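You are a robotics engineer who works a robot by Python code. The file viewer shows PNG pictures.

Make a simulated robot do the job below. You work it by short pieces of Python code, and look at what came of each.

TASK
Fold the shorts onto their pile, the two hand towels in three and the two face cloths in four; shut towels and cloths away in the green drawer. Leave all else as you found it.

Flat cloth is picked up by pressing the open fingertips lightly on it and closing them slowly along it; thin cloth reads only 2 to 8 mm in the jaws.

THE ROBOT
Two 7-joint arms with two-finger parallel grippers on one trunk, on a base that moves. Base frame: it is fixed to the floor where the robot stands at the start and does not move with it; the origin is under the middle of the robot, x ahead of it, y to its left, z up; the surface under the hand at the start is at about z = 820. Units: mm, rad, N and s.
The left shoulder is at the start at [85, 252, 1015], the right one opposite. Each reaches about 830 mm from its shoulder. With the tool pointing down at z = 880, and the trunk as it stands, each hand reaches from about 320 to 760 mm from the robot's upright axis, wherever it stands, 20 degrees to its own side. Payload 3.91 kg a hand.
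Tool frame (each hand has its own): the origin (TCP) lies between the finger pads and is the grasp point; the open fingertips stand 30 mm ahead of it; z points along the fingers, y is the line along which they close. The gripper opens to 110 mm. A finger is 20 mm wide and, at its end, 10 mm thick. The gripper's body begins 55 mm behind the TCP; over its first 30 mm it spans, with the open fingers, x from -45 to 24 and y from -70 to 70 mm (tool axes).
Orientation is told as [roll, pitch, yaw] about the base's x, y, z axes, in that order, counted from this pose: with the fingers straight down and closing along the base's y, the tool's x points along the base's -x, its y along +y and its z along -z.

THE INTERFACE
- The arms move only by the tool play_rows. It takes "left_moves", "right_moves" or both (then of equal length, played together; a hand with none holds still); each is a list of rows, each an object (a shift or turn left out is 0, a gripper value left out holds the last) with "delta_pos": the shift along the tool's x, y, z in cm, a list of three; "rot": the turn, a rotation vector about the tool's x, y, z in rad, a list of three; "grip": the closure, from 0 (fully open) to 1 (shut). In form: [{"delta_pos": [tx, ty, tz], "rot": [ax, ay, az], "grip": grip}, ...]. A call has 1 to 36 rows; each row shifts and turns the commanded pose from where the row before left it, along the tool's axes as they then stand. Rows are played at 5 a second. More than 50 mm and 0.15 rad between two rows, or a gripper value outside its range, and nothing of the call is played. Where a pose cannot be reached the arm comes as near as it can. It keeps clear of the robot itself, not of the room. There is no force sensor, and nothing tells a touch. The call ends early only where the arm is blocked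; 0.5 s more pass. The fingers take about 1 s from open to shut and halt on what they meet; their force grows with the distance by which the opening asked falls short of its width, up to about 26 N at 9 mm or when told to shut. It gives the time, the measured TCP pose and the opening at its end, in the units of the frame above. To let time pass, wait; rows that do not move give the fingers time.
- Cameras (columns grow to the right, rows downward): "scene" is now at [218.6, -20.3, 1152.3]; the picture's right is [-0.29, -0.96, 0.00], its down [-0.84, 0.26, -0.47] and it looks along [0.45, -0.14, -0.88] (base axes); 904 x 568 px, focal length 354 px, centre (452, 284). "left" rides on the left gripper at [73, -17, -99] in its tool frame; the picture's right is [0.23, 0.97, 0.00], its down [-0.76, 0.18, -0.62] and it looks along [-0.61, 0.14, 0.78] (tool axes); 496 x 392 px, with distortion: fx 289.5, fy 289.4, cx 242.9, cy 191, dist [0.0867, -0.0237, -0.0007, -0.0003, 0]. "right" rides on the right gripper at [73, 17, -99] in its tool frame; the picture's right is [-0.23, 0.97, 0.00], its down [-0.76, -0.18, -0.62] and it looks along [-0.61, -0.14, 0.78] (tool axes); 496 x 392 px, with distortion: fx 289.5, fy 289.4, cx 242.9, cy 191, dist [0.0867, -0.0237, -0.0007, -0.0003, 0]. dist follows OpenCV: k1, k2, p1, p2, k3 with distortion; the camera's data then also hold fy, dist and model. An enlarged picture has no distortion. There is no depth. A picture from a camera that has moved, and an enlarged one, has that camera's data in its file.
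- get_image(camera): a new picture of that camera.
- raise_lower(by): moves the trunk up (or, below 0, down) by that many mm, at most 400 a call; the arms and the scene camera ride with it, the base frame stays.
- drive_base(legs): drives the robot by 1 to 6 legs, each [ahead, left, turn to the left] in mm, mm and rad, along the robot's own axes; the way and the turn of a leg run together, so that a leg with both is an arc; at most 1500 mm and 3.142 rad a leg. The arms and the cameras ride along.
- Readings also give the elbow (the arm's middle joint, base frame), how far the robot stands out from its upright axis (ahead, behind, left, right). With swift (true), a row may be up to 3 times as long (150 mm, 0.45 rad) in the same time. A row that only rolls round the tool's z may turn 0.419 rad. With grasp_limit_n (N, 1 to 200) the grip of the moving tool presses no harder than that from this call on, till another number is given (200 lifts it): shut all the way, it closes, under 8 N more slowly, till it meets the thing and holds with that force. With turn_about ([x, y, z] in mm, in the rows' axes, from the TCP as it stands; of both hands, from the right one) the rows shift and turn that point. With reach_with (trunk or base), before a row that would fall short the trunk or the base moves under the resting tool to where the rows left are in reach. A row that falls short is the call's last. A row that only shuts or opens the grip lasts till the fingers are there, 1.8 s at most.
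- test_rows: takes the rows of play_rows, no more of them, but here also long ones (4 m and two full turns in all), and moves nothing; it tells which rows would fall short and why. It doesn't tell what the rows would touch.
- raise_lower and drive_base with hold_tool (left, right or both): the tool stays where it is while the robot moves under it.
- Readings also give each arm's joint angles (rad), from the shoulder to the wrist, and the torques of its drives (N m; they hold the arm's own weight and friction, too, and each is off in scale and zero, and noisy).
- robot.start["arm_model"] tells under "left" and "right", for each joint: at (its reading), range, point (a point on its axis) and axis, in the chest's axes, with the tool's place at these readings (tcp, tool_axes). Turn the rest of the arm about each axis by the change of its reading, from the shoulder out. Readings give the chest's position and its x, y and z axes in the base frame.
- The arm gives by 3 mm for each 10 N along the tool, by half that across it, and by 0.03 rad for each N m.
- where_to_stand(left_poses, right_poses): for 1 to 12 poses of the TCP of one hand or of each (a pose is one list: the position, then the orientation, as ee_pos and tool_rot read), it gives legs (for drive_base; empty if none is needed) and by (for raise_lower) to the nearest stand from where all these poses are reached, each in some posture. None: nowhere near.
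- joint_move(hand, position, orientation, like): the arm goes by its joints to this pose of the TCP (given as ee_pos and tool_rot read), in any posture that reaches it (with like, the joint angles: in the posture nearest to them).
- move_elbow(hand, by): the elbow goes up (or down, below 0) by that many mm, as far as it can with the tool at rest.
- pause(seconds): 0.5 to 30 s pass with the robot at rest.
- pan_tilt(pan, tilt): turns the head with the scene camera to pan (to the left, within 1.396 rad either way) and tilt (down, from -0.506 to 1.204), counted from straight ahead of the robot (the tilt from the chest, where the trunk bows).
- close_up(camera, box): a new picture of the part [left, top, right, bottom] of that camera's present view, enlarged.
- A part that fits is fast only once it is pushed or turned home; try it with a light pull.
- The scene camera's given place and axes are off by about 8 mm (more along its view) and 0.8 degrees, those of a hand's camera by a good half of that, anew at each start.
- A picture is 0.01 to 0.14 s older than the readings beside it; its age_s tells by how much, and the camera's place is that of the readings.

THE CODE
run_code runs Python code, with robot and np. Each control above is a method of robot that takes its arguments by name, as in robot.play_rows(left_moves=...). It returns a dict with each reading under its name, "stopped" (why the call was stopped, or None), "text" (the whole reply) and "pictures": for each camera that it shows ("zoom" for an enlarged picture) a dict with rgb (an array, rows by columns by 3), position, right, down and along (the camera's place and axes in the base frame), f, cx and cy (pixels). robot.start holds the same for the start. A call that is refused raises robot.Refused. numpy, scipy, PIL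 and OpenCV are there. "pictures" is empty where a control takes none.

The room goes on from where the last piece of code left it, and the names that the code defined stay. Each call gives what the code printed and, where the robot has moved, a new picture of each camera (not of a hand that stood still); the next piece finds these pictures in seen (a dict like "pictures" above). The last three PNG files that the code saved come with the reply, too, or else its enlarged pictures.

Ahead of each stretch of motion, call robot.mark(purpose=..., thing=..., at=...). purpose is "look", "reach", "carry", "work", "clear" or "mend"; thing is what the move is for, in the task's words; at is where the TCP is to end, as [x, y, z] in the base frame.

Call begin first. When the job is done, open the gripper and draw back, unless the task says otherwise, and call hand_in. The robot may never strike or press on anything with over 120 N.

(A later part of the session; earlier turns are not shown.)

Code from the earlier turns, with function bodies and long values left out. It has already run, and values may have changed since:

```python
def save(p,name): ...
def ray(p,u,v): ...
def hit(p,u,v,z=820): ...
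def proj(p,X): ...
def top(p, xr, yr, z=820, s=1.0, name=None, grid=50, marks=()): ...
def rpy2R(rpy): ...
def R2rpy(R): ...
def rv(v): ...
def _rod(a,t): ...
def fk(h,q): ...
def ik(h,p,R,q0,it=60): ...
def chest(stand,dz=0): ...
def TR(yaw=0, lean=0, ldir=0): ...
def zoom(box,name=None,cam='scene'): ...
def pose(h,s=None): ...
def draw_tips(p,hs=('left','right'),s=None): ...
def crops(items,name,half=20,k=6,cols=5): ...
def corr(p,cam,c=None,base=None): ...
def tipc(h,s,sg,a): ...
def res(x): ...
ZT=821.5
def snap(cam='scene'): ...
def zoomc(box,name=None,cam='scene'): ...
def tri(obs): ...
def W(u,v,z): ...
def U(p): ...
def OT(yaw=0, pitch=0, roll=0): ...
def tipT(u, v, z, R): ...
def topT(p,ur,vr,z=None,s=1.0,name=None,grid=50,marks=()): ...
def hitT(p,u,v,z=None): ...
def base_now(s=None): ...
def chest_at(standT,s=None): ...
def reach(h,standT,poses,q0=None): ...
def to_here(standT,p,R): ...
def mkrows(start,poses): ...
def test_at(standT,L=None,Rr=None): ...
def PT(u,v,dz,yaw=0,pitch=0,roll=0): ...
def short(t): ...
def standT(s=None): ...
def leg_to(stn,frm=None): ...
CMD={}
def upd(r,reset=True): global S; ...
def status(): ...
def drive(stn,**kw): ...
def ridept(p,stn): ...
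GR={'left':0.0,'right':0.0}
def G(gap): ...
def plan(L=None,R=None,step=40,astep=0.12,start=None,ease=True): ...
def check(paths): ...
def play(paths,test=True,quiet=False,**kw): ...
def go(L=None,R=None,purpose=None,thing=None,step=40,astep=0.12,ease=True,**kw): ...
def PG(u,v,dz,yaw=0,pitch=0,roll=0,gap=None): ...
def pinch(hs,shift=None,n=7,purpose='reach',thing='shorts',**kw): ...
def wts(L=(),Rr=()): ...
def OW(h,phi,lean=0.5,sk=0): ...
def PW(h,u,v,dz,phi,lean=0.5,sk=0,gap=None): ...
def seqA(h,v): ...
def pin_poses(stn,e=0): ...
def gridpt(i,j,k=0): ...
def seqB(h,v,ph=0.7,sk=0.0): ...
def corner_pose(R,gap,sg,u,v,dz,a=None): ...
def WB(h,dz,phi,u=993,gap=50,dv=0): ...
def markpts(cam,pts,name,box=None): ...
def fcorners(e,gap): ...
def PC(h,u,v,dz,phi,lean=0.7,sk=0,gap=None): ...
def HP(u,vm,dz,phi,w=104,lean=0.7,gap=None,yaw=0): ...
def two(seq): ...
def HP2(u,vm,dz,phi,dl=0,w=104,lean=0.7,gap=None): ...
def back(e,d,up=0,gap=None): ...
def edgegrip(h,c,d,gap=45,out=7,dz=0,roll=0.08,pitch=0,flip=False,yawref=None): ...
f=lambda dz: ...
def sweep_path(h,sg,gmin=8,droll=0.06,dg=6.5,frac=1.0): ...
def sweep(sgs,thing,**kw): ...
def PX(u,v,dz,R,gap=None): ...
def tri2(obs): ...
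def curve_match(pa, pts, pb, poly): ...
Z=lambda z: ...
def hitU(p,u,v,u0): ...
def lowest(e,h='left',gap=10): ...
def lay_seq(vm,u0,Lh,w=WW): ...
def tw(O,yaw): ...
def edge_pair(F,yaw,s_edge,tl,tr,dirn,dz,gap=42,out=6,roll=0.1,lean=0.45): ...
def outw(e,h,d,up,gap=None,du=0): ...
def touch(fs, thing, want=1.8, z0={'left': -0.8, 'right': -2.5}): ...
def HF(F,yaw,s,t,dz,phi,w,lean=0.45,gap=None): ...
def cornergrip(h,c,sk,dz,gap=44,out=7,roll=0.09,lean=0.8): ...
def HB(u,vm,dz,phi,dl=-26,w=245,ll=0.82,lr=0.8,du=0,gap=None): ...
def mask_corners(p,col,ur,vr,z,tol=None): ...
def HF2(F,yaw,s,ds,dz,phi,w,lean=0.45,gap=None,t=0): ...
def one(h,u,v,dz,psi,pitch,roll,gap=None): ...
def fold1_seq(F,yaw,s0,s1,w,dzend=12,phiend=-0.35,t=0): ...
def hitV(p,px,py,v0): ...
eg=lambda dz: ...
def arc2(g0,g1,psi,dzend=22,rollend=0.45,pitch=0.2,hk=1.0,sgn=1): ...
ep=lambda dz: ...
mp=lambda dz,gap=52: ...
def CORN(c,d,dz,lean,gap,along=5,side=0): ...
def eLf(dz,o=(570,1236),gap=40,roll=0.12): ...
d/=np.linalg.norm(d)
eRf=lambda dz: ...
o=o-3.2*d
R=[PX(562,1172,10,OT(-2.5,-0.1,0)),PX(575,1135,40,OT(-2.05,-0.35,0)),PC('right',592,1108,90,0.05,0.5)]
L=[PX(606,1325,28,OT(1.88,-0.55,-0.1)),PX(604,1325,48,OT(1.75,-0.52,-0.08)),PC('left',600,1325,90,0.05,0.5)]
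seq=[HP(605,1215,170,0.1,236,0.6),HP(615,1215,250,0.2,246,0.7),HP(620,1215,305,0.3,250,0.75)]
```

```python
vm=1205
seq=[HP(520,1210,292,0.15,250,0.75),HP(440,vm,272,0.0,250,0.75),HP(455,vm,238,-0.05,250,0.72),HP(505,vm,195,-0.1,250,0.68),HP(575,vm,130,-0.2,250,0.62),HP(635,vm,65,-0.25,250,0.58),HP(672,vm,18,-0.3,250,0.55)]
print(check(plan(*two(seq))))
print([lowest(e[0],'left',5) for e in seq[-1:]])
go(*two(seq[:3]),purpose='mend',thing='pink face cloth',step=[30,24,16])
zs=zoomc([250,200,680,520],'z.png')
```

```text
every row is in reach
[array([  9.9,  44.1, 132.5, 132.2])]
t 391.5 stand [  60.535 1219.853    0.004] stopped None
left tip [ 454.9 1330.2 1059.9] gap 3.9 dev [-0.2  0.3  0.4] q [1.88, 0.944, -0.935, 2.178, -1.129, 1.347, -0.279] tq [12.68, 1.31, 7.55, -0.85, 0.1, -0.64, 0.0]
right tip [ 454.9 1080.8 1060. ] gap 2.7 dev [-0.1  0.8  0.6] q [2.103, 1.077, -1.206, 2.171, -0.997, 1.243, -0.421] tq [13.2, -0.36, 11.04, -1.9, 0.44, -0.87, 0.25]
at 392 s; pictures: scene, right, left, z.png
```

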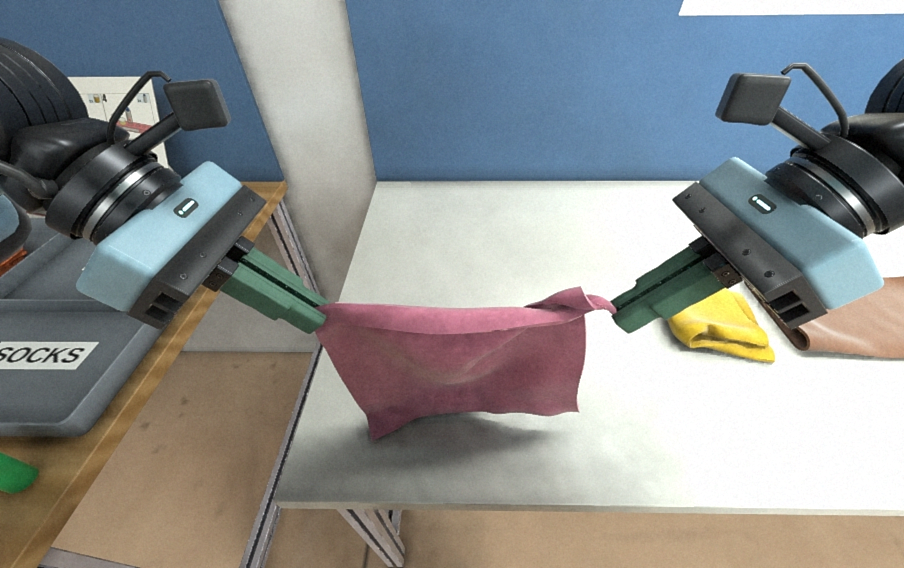

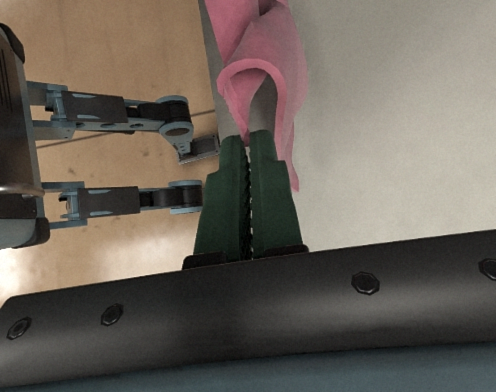

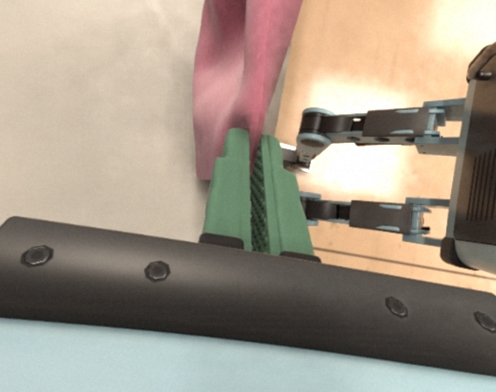

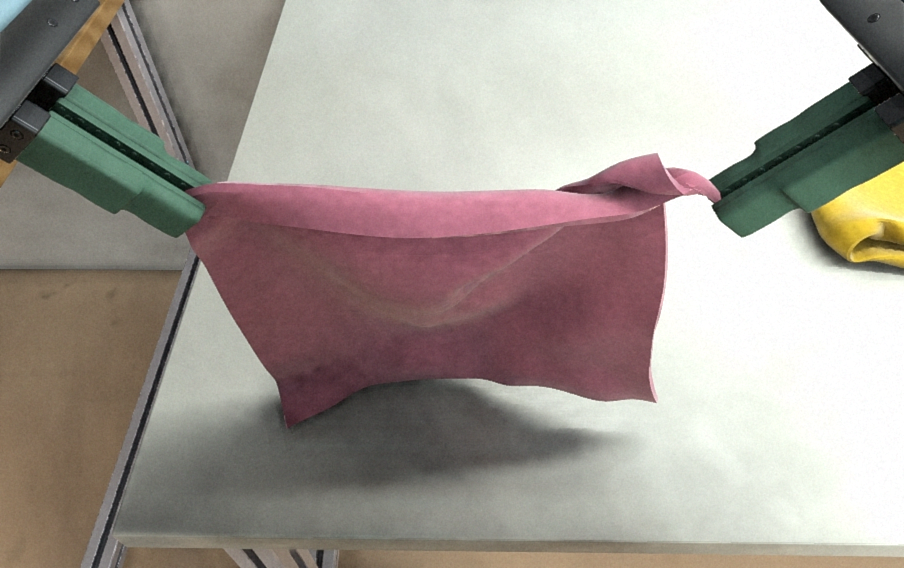

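```python
def HPt(u,vm,dz,phi,w,lean,ddz=0,du=0,gap=None):
    return [HP(u+du/2,vm,dz+ddz/2,phi,w,lean,gap)[0],HP(u-du/2,vm,dz-ddz/2,phi,w,lean,gap)[1]]
seq=[HPt(490,vm,205,-0.1,249,0.68,20),HPt(545,vm,160,-0.15,249,0.64,16),HPt(605,vm,105,-0.22,250,0.6,8),HPt(650,vm,55,-0.25,250,0.56,0),HPt(675,vm,18,-0.25,250,0.52,0)]
go(*two(seq),purpose='mend',thing='pink face cloth',step=[20,26,28,24,14])
zs=zoomc([300,250,640,470],'z.png')
p=snap('scene'); topT(p,(380,760),(1020,1440),z=ZT+3,s=2,name='t.png')
```

```text
t 396.6 stand [  60.529 1219.753    0.004] stopped None
left tip [ 675.2 1329.7  840.1] gap 4.2 dev [ 0.1 -0.3  0.6] q [1.78, 0.377, -1.223, 0.942, -1.361, 1.532, -0.993] tq [20.54, 1.05, 6.38, 3.49, 0.28, -0.13, 0.08]
right tip [ 675.3 1080.6  839. ] gap 2.7 dev [ 0.4  0.6 -0.5] q [1.871, 0.436, -1.438, 0.937, -1.169, 1.464, -1.063] tq [23.05, 0.29, 10.25, 2.36, 0.59, -0.33, 0.22]
at 397 s; pictures: scene, right, left, z.png, t.png
```

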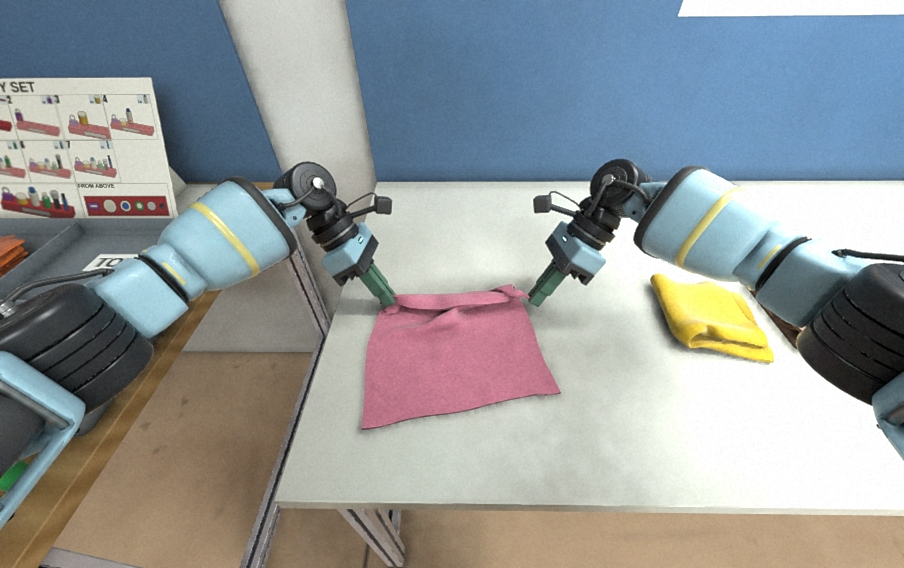

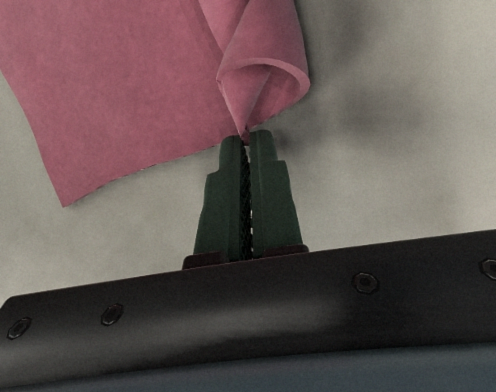

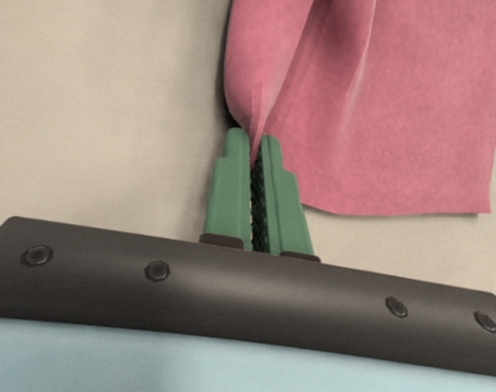

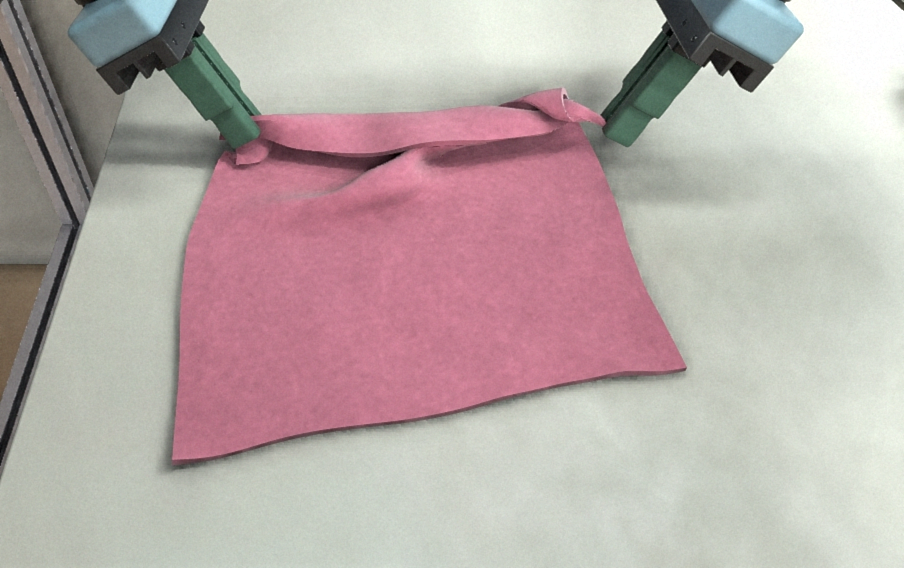

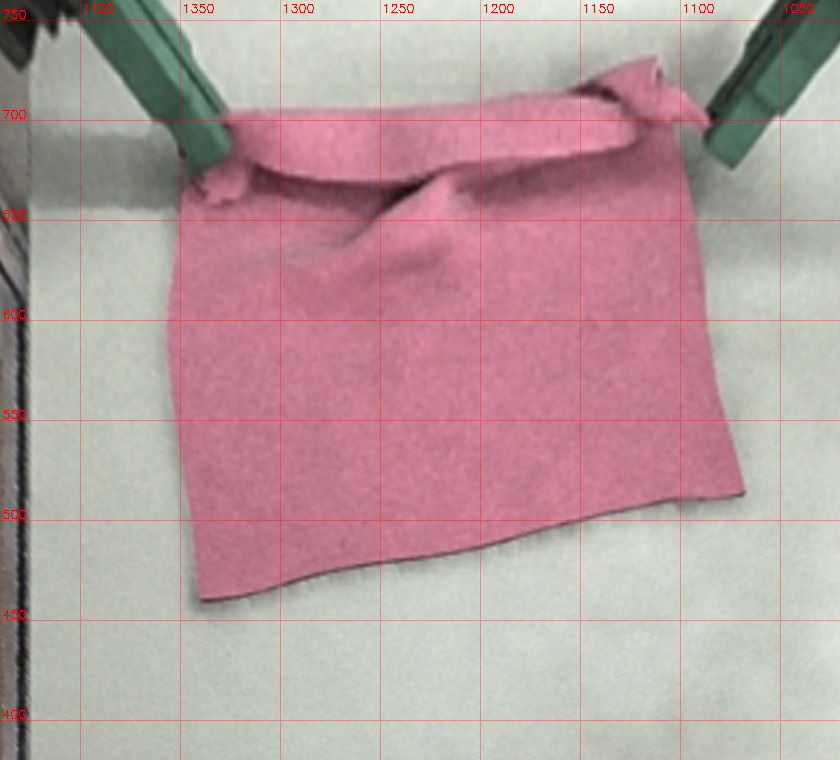

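```python
L=[PC('left',689,1331,17,-0.05,0.5,0,30),PC('left',716,1335,21,0.2,0.5,0,38),PC('left',728,1345,50,0.3,0.48,0,42),PC('left',670,1370,110,0.2,0.45,0,42)]
R=[PC('right',680,1080,18,-0.1,0.5,0,26),PC('right',684,1072,24,0.05,0.5,0,36),PC('right',680,1060,55,0.15,0.48,0,42),PC('right',650,1040,110,0.2,0.45,0,42)]
print(check(plan(L,R)))
go(L,R,purpose='mend',thing='pink face cloth',step=[7,11,22,35])
zs=zoomc([300,225,620,450],'z.png')
p=snap('scene'); topT(p,(420,840),(1020,1440),z=ZT+3,s=2,name='t.png')
```

```text
every row is in reach
t 398.9 stand [  60.535 1219.853    0.004] stopped None
left tip [ 670.3 1370.9  931.2] gap 42.3 dev [ 0.1  0.9 -0.4] q [1.868, 0.703, -1.213, 1.557, -1.562, 1.325, -0.813] tq [19.04, 0.97, 8.94, 1.83, 0.11, -0.55, -0.01]
right tip [ 650.1 1040.4  931.9] gap 42.3 dev [0.2 0.4 0.4] q [2.019, 0.822, -1.443, 1.644, -1.421, 1.206, -0.829] tq [19.43, 0.19, 13.04, 0.4, 0.36, -0.65, 0.06]
at 399 s; pictures: scene, right, left, z.png, t.png
```

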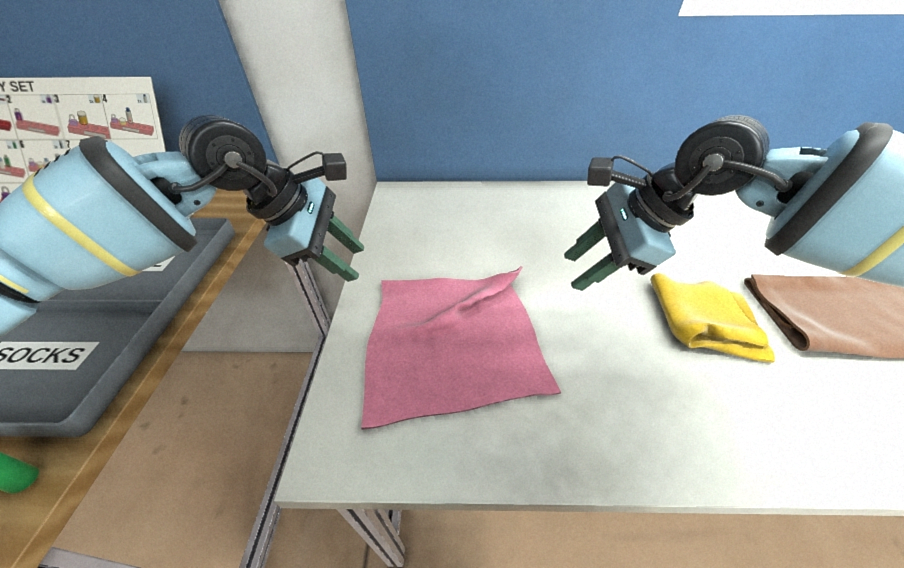

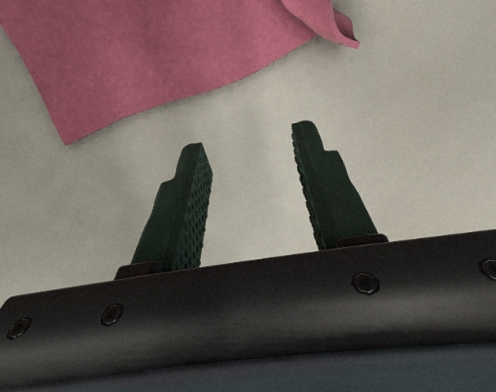

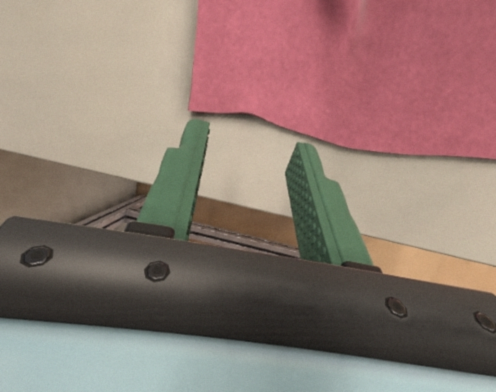

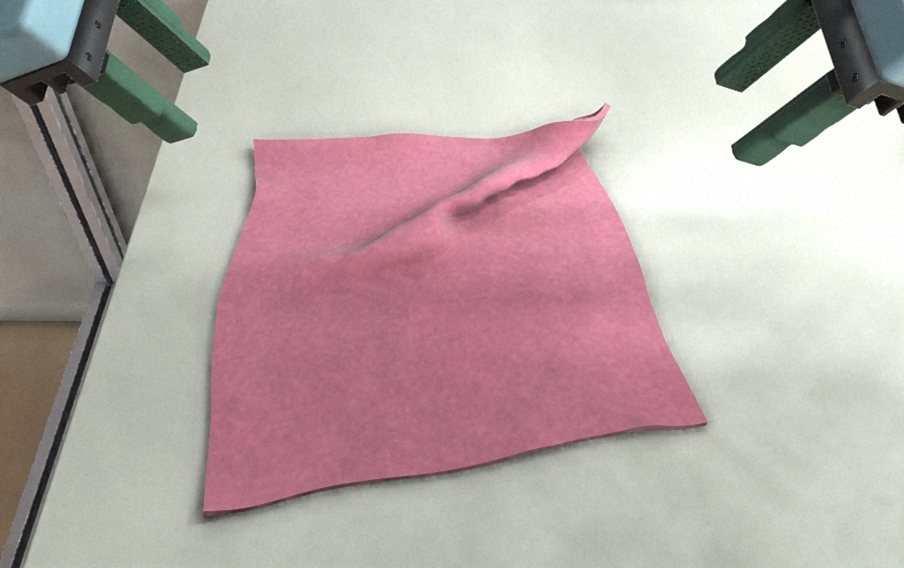

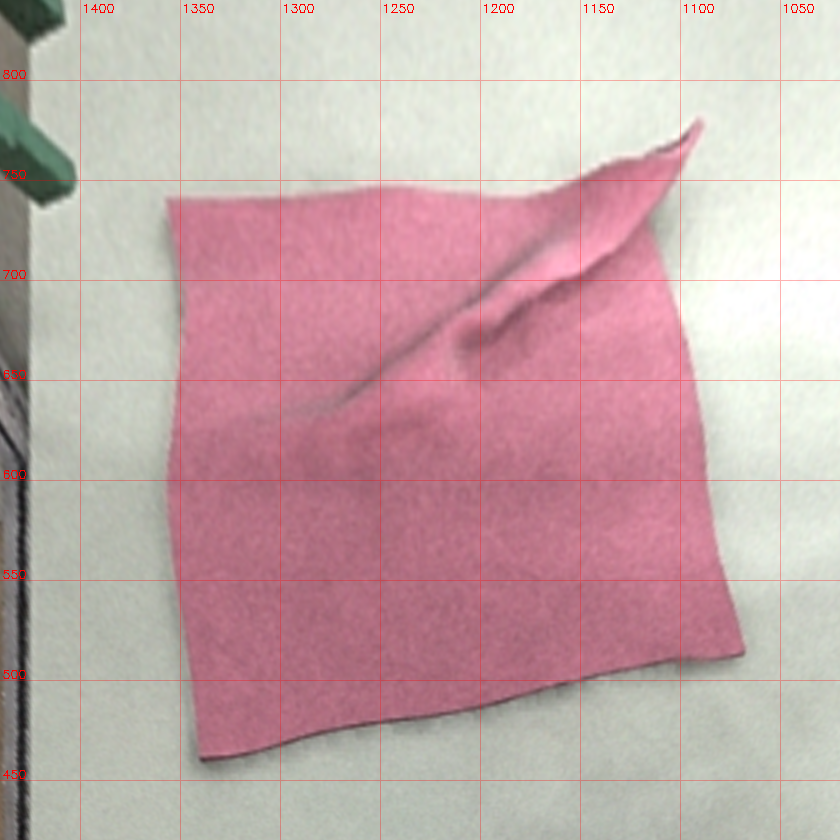

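```python
yaw=0.19; F=tw((487,1204),yaw)
def PF(h,s,t,dz,phi,lean=0.45,gap=None,yw=None):
    c=F(s,t); return PX(c[0],c[1],dz,rv([0,0,yaw if yw is None else yw])@OW(h,phi,lean),gap)
Lg=corner_pose(OW('left',-0.08,0.45),38,-1,746,1335,0); Rg=PX(752,1108,3,rv([0,0,0.3])@OW('right',0,0.45),50)
Ls=[Lg,PF('left',240,100,35,-0.03,yw=0.05),PF('left',205,112,80,0.05,yw=0.14),PF('left',145,117,100,0.15),PF('left',90,118,80,0.25),PF('left',55,118,45,0.28),PF('left',36,118,15,0.28),PF('left',0,119,20,0.1),PF('left',0,130,60,0.05)]
Rs=[Rg,PF('right',255,-140,40,0.0,yw=0.25),PF('right',215,-133,95,0.05),PF('right',145,-129,118,0.15),PF('right',80,-128,92,0.25),PF('right',38,-128,50,0.28),PF('right',15,-128,15,0.28),PF('right',-5,-130,20,0.1),PF('right',-5,-140,60,0.05)]
for stn in [tuple(standT()),(90,1200,0.05),(110,1180,0.12),(110,1150,0.17),(95,1160,0.14),(125,1150,0.17)]:
    print(np.round(stn,2),test_at(stn,Ls,Rs)[:420])
```

```text
[  60.53 1219.85    0.  ] right hand would fall short: row 1, 2 (row 1: the arm is stretched; short by 12.0 mm and 0.017 rad; another posture of the arm reaches the last pose; with reach_with the robot looks for a place from which the rows are in reach)
[  90.   1200.      0.05] every row is in reach
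[ 110.   1180.      0.12] every row is in reach
[ 110.   1150.      0.17] every row is in reach
[  95.   1160.      0.14] every row is in reach
[ 125.   1150.      0.17] every row is in reach
at 399 s; pictures: scene
```

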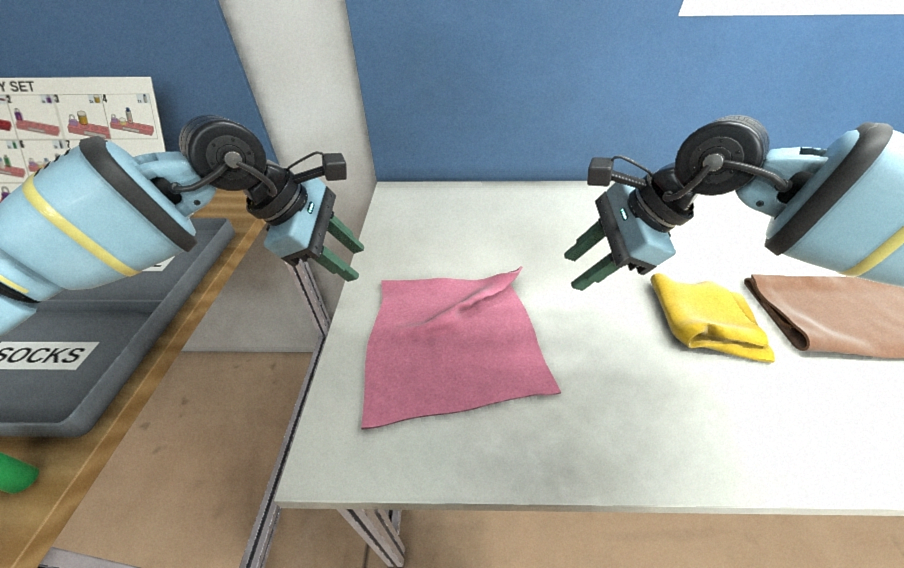

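```python
stn=(105,1182,0.11)
robot.mark(purpose='reach',thing='pink face cloth',at=ridept(CMD['left'][0],stn).tolist())
drive(stn)
p=snap('scene'); topT(p,(420,840),(1020,1440),z=ZT+3,s=2,name='t.png')
print(mask_corners(p,'pink',(420,840),(1020,1420),ZT+3))
Lf=lambda dz:corner_pose(OW('left',-0.08,0.45),38,-1,746,1335,dz)
go([Lf(25)],[PX(750,1104,50,rv([0,0,0.3])@OW('right',0,0.45),50)],purpose='reach',thing='pink face cloth',step=30)
markpts('left',fcorners(Lf(0),38),'left.png',box=[110,40,400,270])
zr=markpts('right',fcorners(Rg,50),'right.png',box=[110,20,400,250])
```

```text
t 400.4 stand [ 106.188 1183.798    0.108] stopped None
left tip [ 693.4 1397.   931.4] gap 42.3 dev [0. 0. 0.] q [1.869, 0.702, -1.215, 1.555, -1.56, 1.328, -0.81] tq [17.69, 0.56, 8.54, 1.83, -0.01, -0.6, -0.04]
right tip [ 708.5 1067.2  932.3] gap 42.3 dev [0. 0. 0.] q [2.019, 0.82, -1.443, 1.642, -1.419, 1.206, -0.829] tq [19.35, 0.75, 13.01, 0.53, 0.18, -0.73, 0.24]
{'NL': array([ 460.5, 1339.5]), 'NR': array([ 513., 1069.]), 'FL': array([ 738., 1355.]), 'FR': array([ 775., 1092.])}
t 402.1 stand [ 106.382 1183.687    0.108] stopped None
left tip [ 727.3 1325.7  852.5] gap 38.1 dev [-0.2 -0.2  0.1] q [1.845, 0.298, -1.272, 0.939, -1.449, 1.47, -1.075] tq [20.41, 1.01, 6.88, 2.92, 0.17, -0.3, 0.07]
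right tip [ 750.7 1104.1  870.9] gap 49.2 dev [ 0.5 -0.  -0.6] q [1.946, 0.483, -1.45, 1.063, -1.278, 1.4, -1.223] tq [23.66, 0.78, 11.17, 1.56, 0.36, -0.45, 0.21]
at 402 s; pictures: scene, right, left, t.png, left.png, right.png
```

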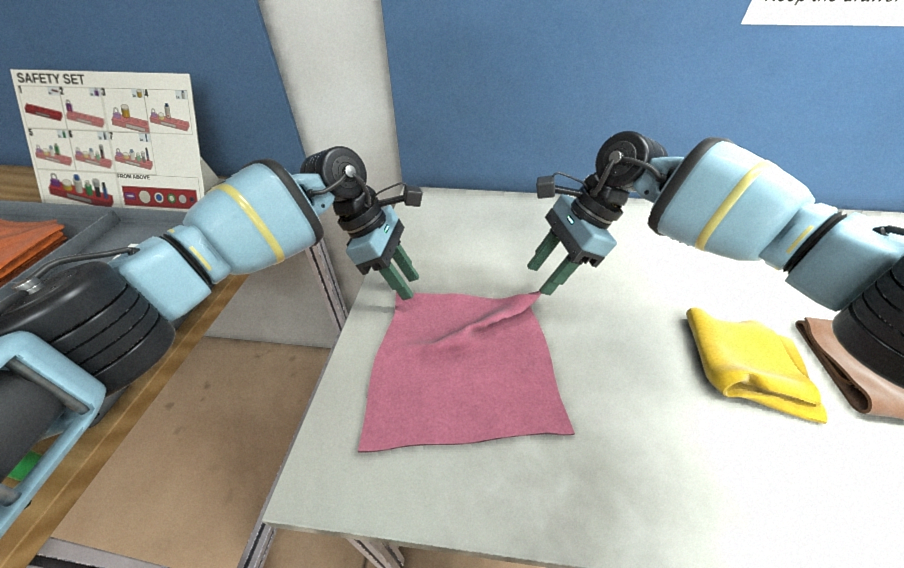

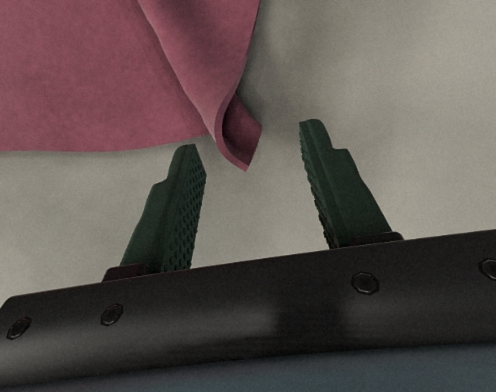

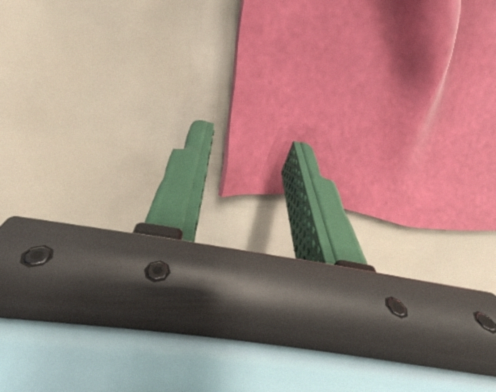

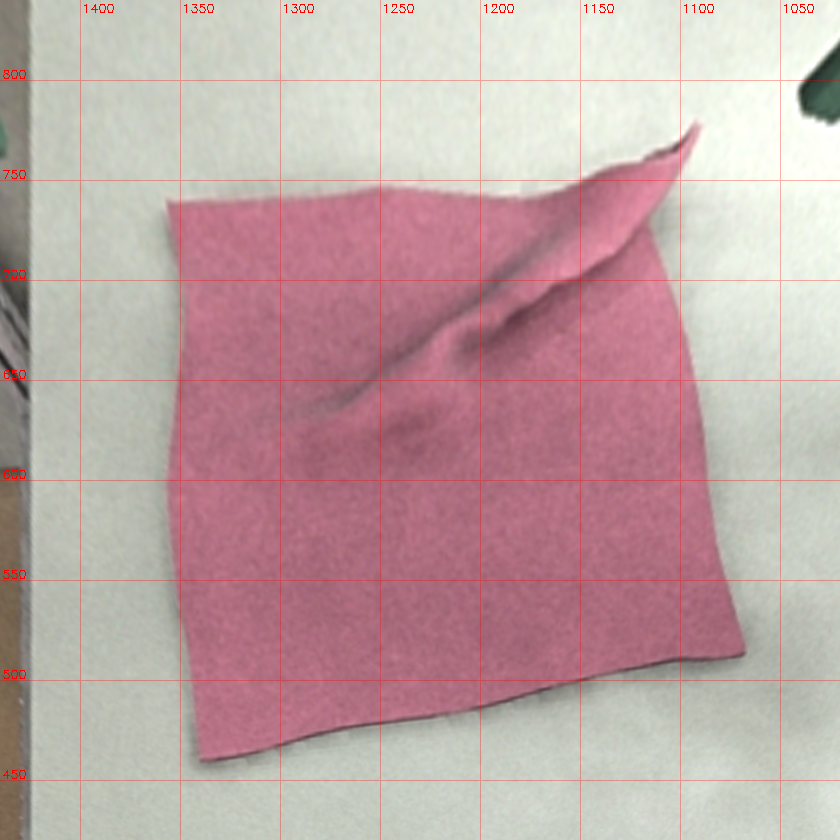

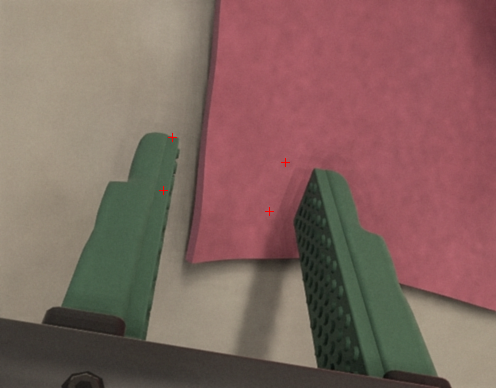

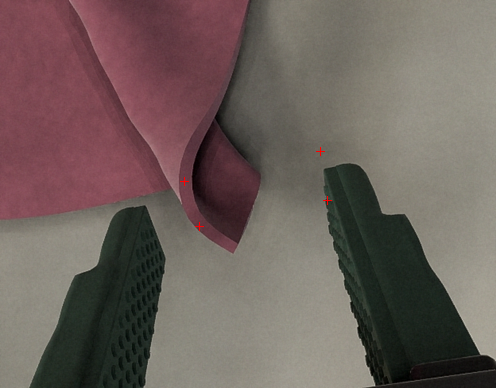

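```python
zs=zoomc([480,265,570,325],'z.png')
```

```text
at 402 s; pictures: z.png
```

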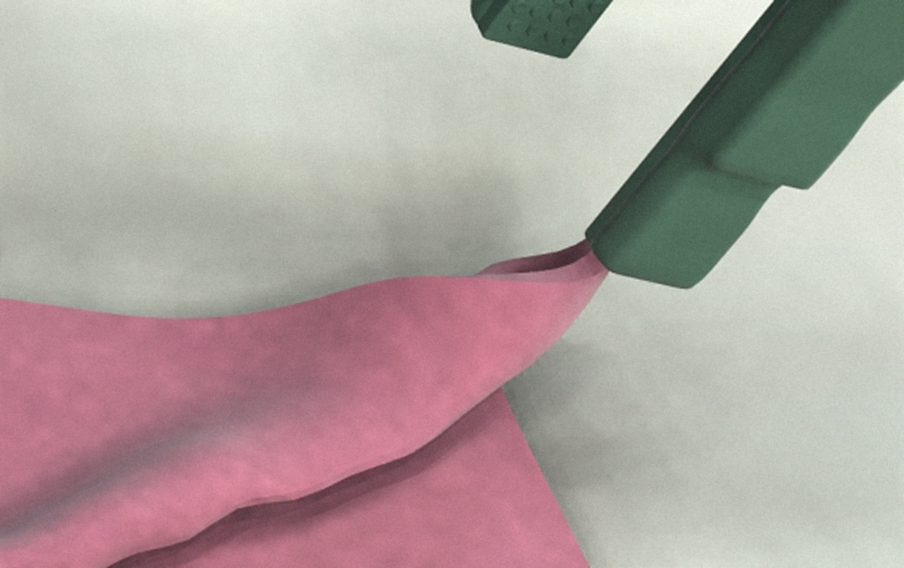

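```python
q=proj(p,W(779,1091.5,ZT+3)); print(q)
print(tri2([(p,float(q[0]),float(q[1])),(zr,235,252)]))
for z in (10,20,30,40): print(z,hitT(p,float(q[0]),float(q[1]),ZT+z).round(1),hitT(zr,235,252,ZT+z).round(1),'side',hitT(zr,260,177,ZT+z).round(1),'far edge',hitT(zr,185,190,ZT+z).round(1))
print('main side edge',hitT(zr,165,191,ZT+3).round(1))
```

```text
(array(542.66), array(287.069))
(array([ 748.7, 1094. ,  854.9]), [array([ 2.6, -0.1]), array([  2.2, -13.7])])
10 [ 771.9 1093.2  831.5] [ 746.7 1085.3  831.5] side [ 753.  1113.2  831.5] far edge [ 726.4 1106.1  831.5]
20 [ 761.7 1095.5  841.5] [ 747.4 1087.1  841.5] side [ 753.4 1113.5  841.5] far edge [ 728.2 1106.7  841.5]
30 [ 751.5 1097.8  851.5] [ 748.2 1088.9  851.5] side [ 753.8 1113.7  851.5] far edge [ 730.  1107.3  851.5]
40 [ 741.3 1100.1  861.5] [ 748.9 1090.6  861.5] side [ 754.1 1113.9  861.5] far edge [ 731.9 1107.9  861.5]
main side edge [ 717.5 1104.5  824.5]
at 402 s; pictures: none, as the robot has not moved
```

```python
Rr=rv([0,0,0.1])@OW('right',0,0.45)
Rg=PX(743,1097,19,Rr,42)
go([Lf(7),Lf(-2)],[PX(744,1095,28,Rr,44),Rg],purpose='reach',thing='pink face cloth',step=[12,5],quiet=True)
print('give',(pose('left')[0]-CMD['left'][0])[2])
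zoom([130,40,380,238],'right.png','right')
```

```text
give 2.3188607069247382
at 404 s; pictures: scene, right, left, right.png
```

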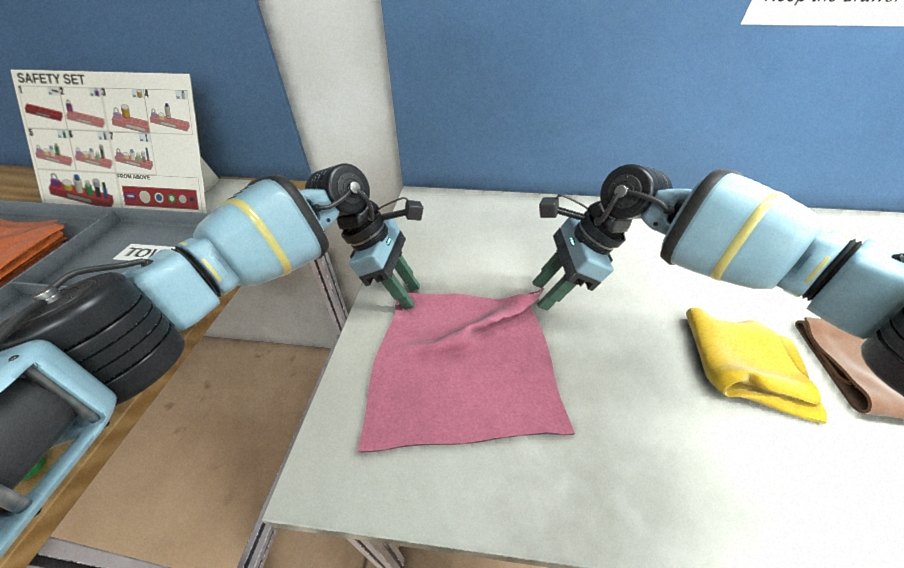

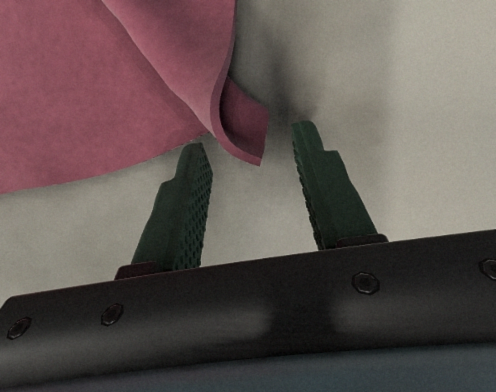

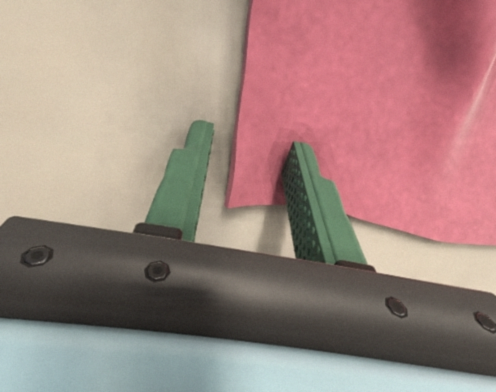

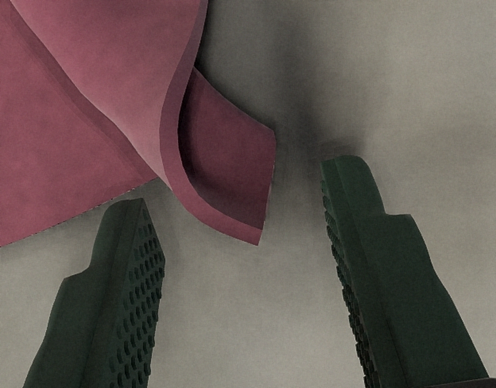

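```python
pl=sweep_path('left',-1,dg=8); pR,RR=CMD['right']; n=len(pl)
pr=[(pR,RR,GR['right']+(1-GR['right'])*min(1,(i+1)/(n-1))) for i in range(n)]
robot.mark(purpose='reach',thing='pink face cloth',at=pl[-1][0].tolist())
play({'left':pl,'right':pr})
zoom([130,40,380,238],'right.png','right'); zoom([330,255,610,460],'z.png')
p=snap('scene'); print(mask_corners(p,'pink',(420,840),(1020,1420),ZT+3))
```

```text
t 405.7 stand [ 106.382 1183.687    0.108] stopped None
left tip [ 714.1 1326.   828.3] gap 3.3 dev [1.4 0.1 2. ] q [1.806, 0.295, -1.283, 0.929, -1.438, 1.482, -1.077] tq [18.11, 0.02, 6.21, 2.21, -0.04, -0.22, -0.11]
right tip [ 743.7 1096.6  840. ] gap 2.7 dev [ 0.8 -0.4 -0.5] q [1.894, 0.565, -1.473, 1.208, -1.339, 1.258, -0.995] tq [22.9, 0.31, 11.97, 1.96, 0.39, -0.48, 0.21]
{'NL': array([ 461.5, 1340. ]), 'NR': array([ 513.5, 1068.5]), 'FL': array([ 721., 1351.]), 'FR': array([ 769.5, 1103.5])}
at 406 s; pictures: scene, right, left, right.png, z.png
```

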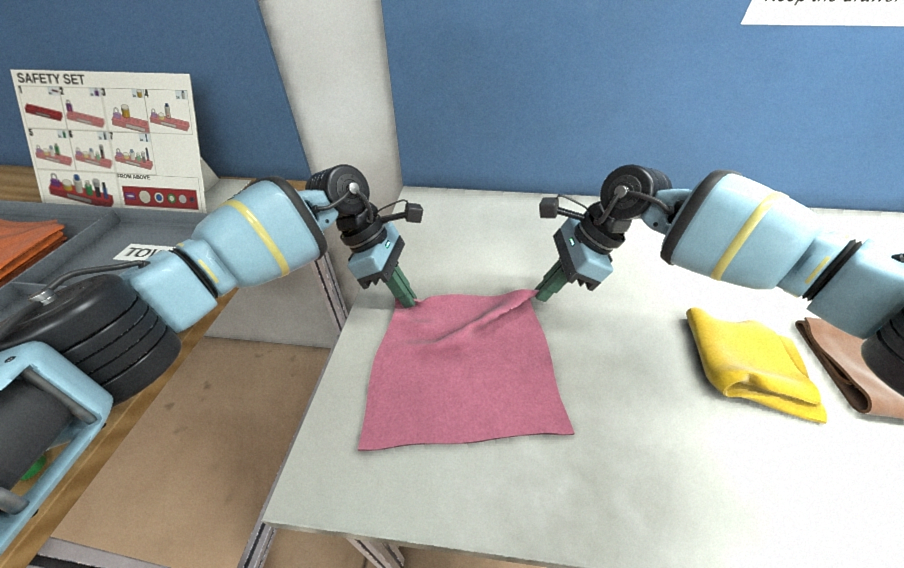

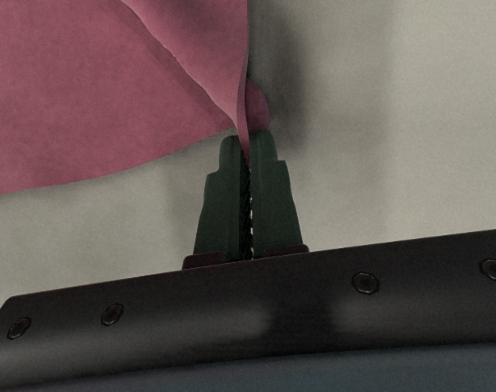

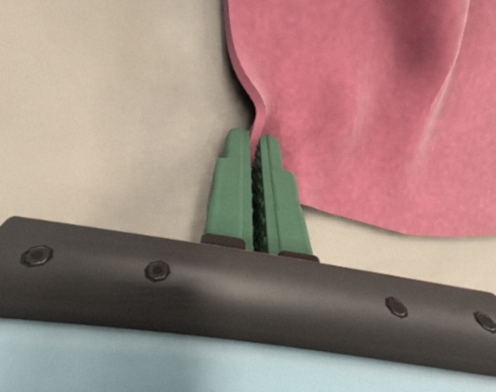

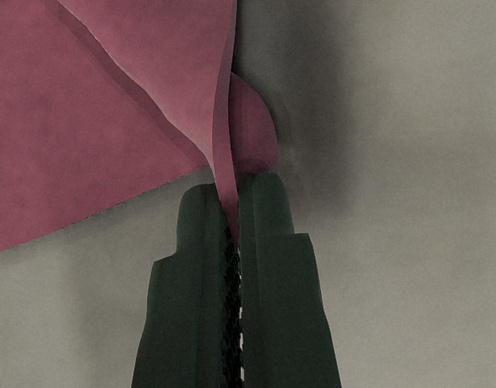

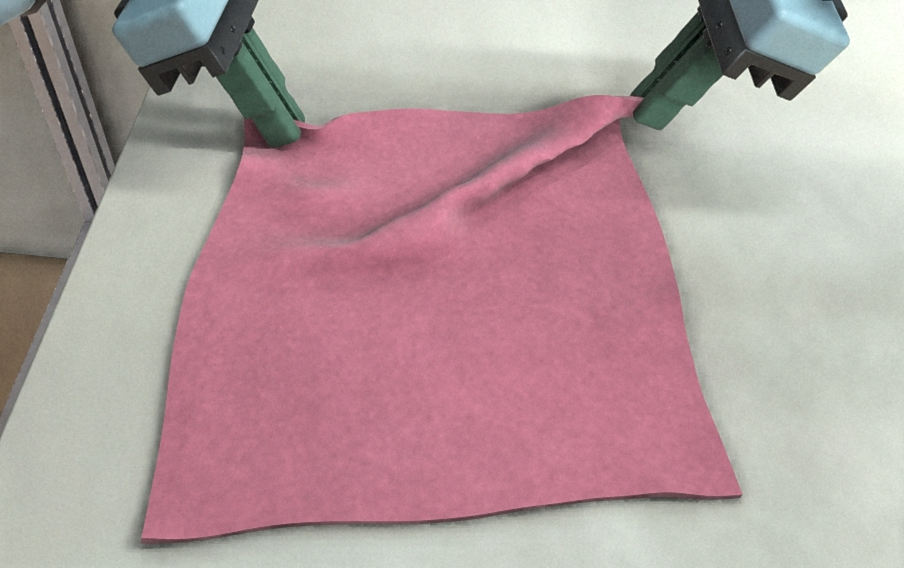

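```python
Ls=[PF('left',240,92,35,-0.03,yw=0.05),PF('left',205,104,80,0.05,yw=0.14),PF('left',148,109,104,0.15)]
Rs=[PF('right',240,-146,62,0.0,yw=0.14),PF('right',208,-138,104,0.05),PF('right',148,-135,122,0.15)]
go(Ls,Rs,purpose='work',thing='pink face cloth',step=[20,26,28])
zoom([310,255,630,470],'z.png')
p=snap('scene'); print(mask_corners(p,'pink',(420,840),(1020,1420),ZT+3))
```

```text
t 407.8 stand [ 106.382 1183.687    0.108] stopped None
left tip [ 611.7 1338.2  925.6] gap 3.0 dev [-0.1 -0.8  0.1] q [1.836, 0.744, -1.234, 1.92, -1.655, 1.318, -0.391] tq [16.02, 1.02, 8.45, 1.37, -0.13, -0.44, -0.02]
right tip [ 657.9 1099.1  943. ] gap 2.7 dev [ 0.1 -0.3 -0.5] q [2.035, 0.806, -1.433, 1.777, -1.393, 1.244, -0.744] tq [18.13, 0.03, 12.45, 0.17, 0.33, -0.62, 0.13]
{'NL': array([ 461.5, 1339. ]), 'NR': array([ 513. , 1068.5]), 'FL': array([ 683.5, 1404.5]), 'FR': array([ 792.5, 1070. ])}
at 409 s; pictures: scene, right, left, z.png
```

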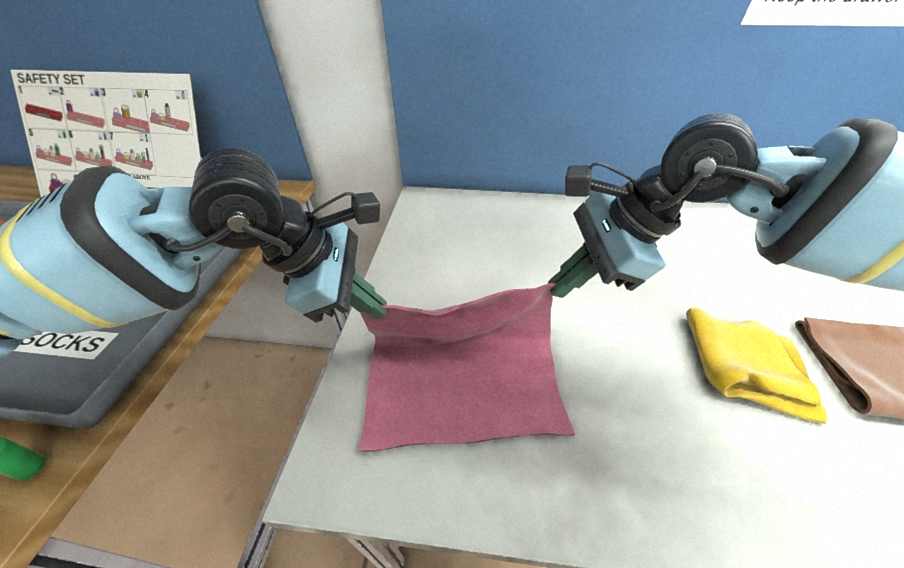

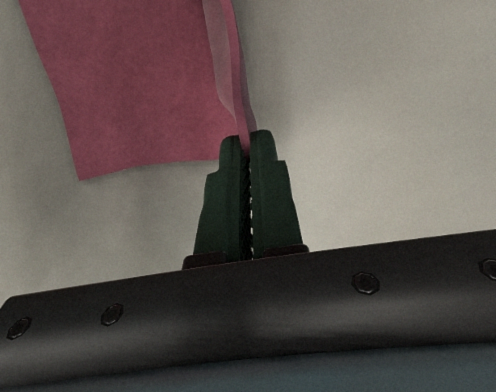

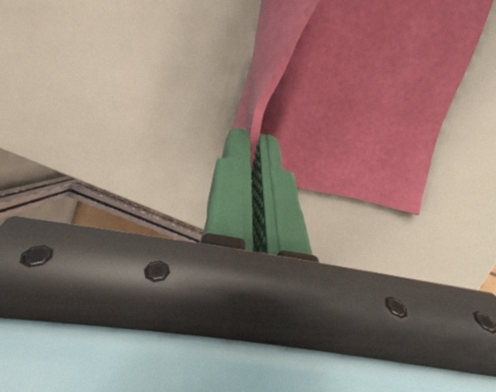

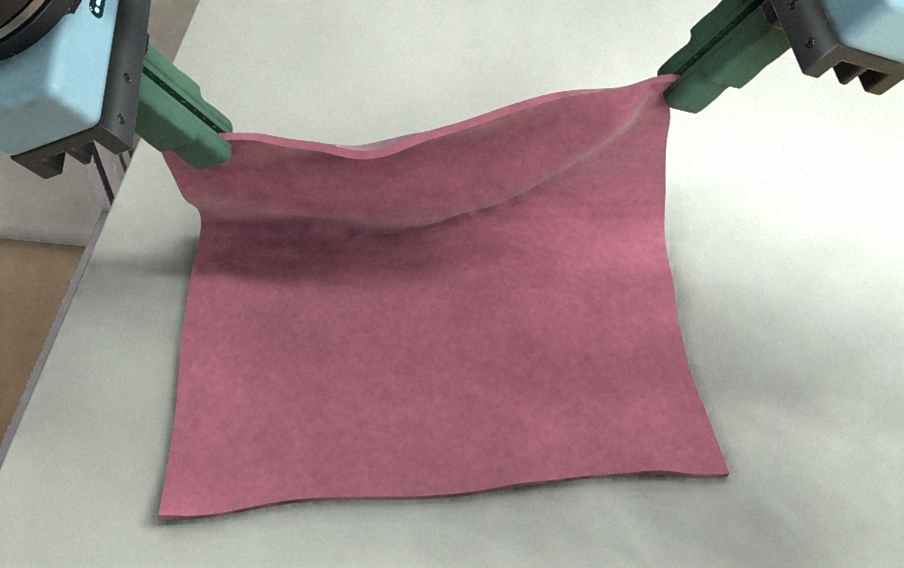

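```python
Ls=[PF('left',90,111,84,0.25),PF('left',52,111,48,0.3),PF('left',27,111,16,0.3)]
Rs=[PF('right',82,-136,96,0.25),PF('right',38,-136,54,0.3),PF('right',11,-136,16,0.3)]
go(Ls,Rs,purpose='work',thing='pink face cloth',step=[28,22,14])
zoom([310,300,630,490],'z.png')
```

```text
t 411.0 stand [ 106.382 1183.687    0.108] stopped None
left tip [ 492.2 1317.6  836.9] gap 3.0 dev [-0.3 -0.5 -0.6] q [1.597, 0.88, -1.391, 2.416, -2.206, 1.213, -0.024] tq [11.63, 2.76, 6.86, 2.75, -0.57, -0.69, -0.13]
right tip [ 523.8 1073.   837.1] gap 2.7 dev [ 0.2  0.5 -0.4] q [1.785, 1.103, -1.569, 2.374, -1.963, 0.962, -0.398] tq [12.31, 1.76, 11.04, 3.19, -0.07, -0.75, 0.21]
at 411 s; pictures: scene, right, left, z.png
```

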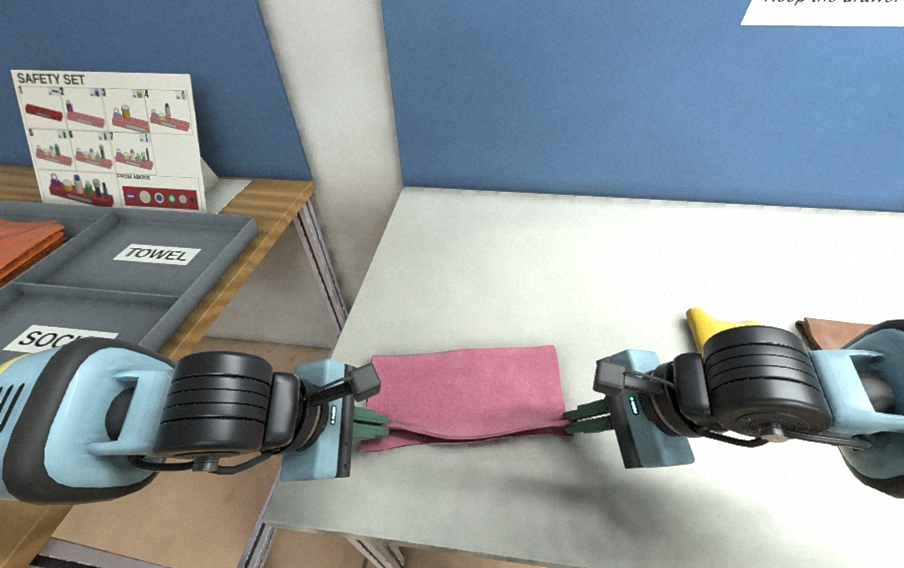

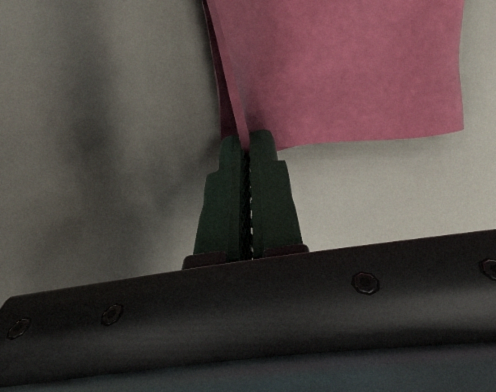

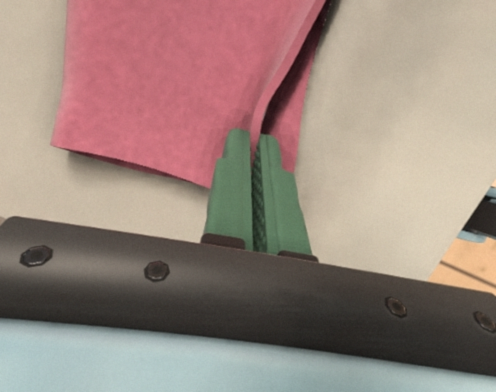

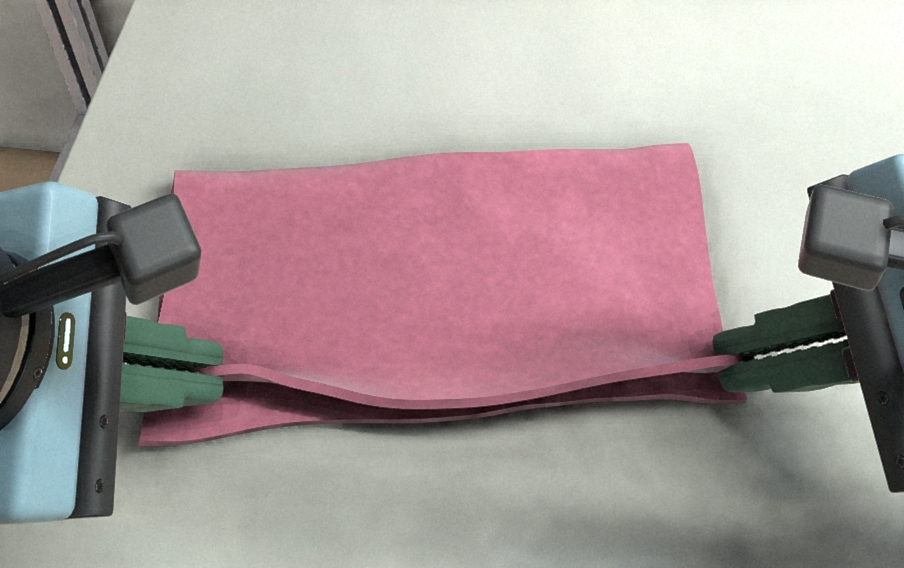

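```python
Ls=[PF('left',17,112,17,0.2,gap=26),PF('left',0,114,24,0.05,gap=36),PF('left',0,116,55,0.0,gap=50),PX(*F(40,80),95,OT(1.1,-0.35,0),80)]
Rs=[PF('right',5,-138,17,0.2,gap=22),PF('right',-2,-146,26,0.05,gap=32),PF('right',0,-165,58,0.05,gap=38),PF('right',10,-230,100,0.1,gap=40)]
print(check(plan(Ls,Rs)))
go(Ls,Rs,purpose='clear',thing='pink face cloth',step=[7,11,22,35],astep=0.14)
zoom([310,300,630,490],'z.png')
p=snap('scene'); topT(p,(420,760),(1020,1440),z=ZT+6,s=2,name='t.png')
```

```text
every row is in reach
t 413.9 stand [ 106.382 1183.687    0.108] stopped None
left tip [ 511.5 1289.5  916.3] gap 79.8 dev [ 0.2 -0.6 -0.2] q [1.881, 0.597, -1.299, 1.967, -1.41, 1.532, -0.787] tq [15.4, 1.58, 8.7, 1.53, -0.06, -0.44, 0.01]
right tip [540.6 979.9 921.3] gap 39.9 dev [ 0.4 -0.1 -0.2] q [1.979, 1.304, -1.431, 2.211, -1.319, 1.23, -0.806] tq [11.52, 0.7, 11.23, 0.25, 0.29, -0.65, 0.21]
at 414 s; pictures: scene, right, left, z.png, t.png
```

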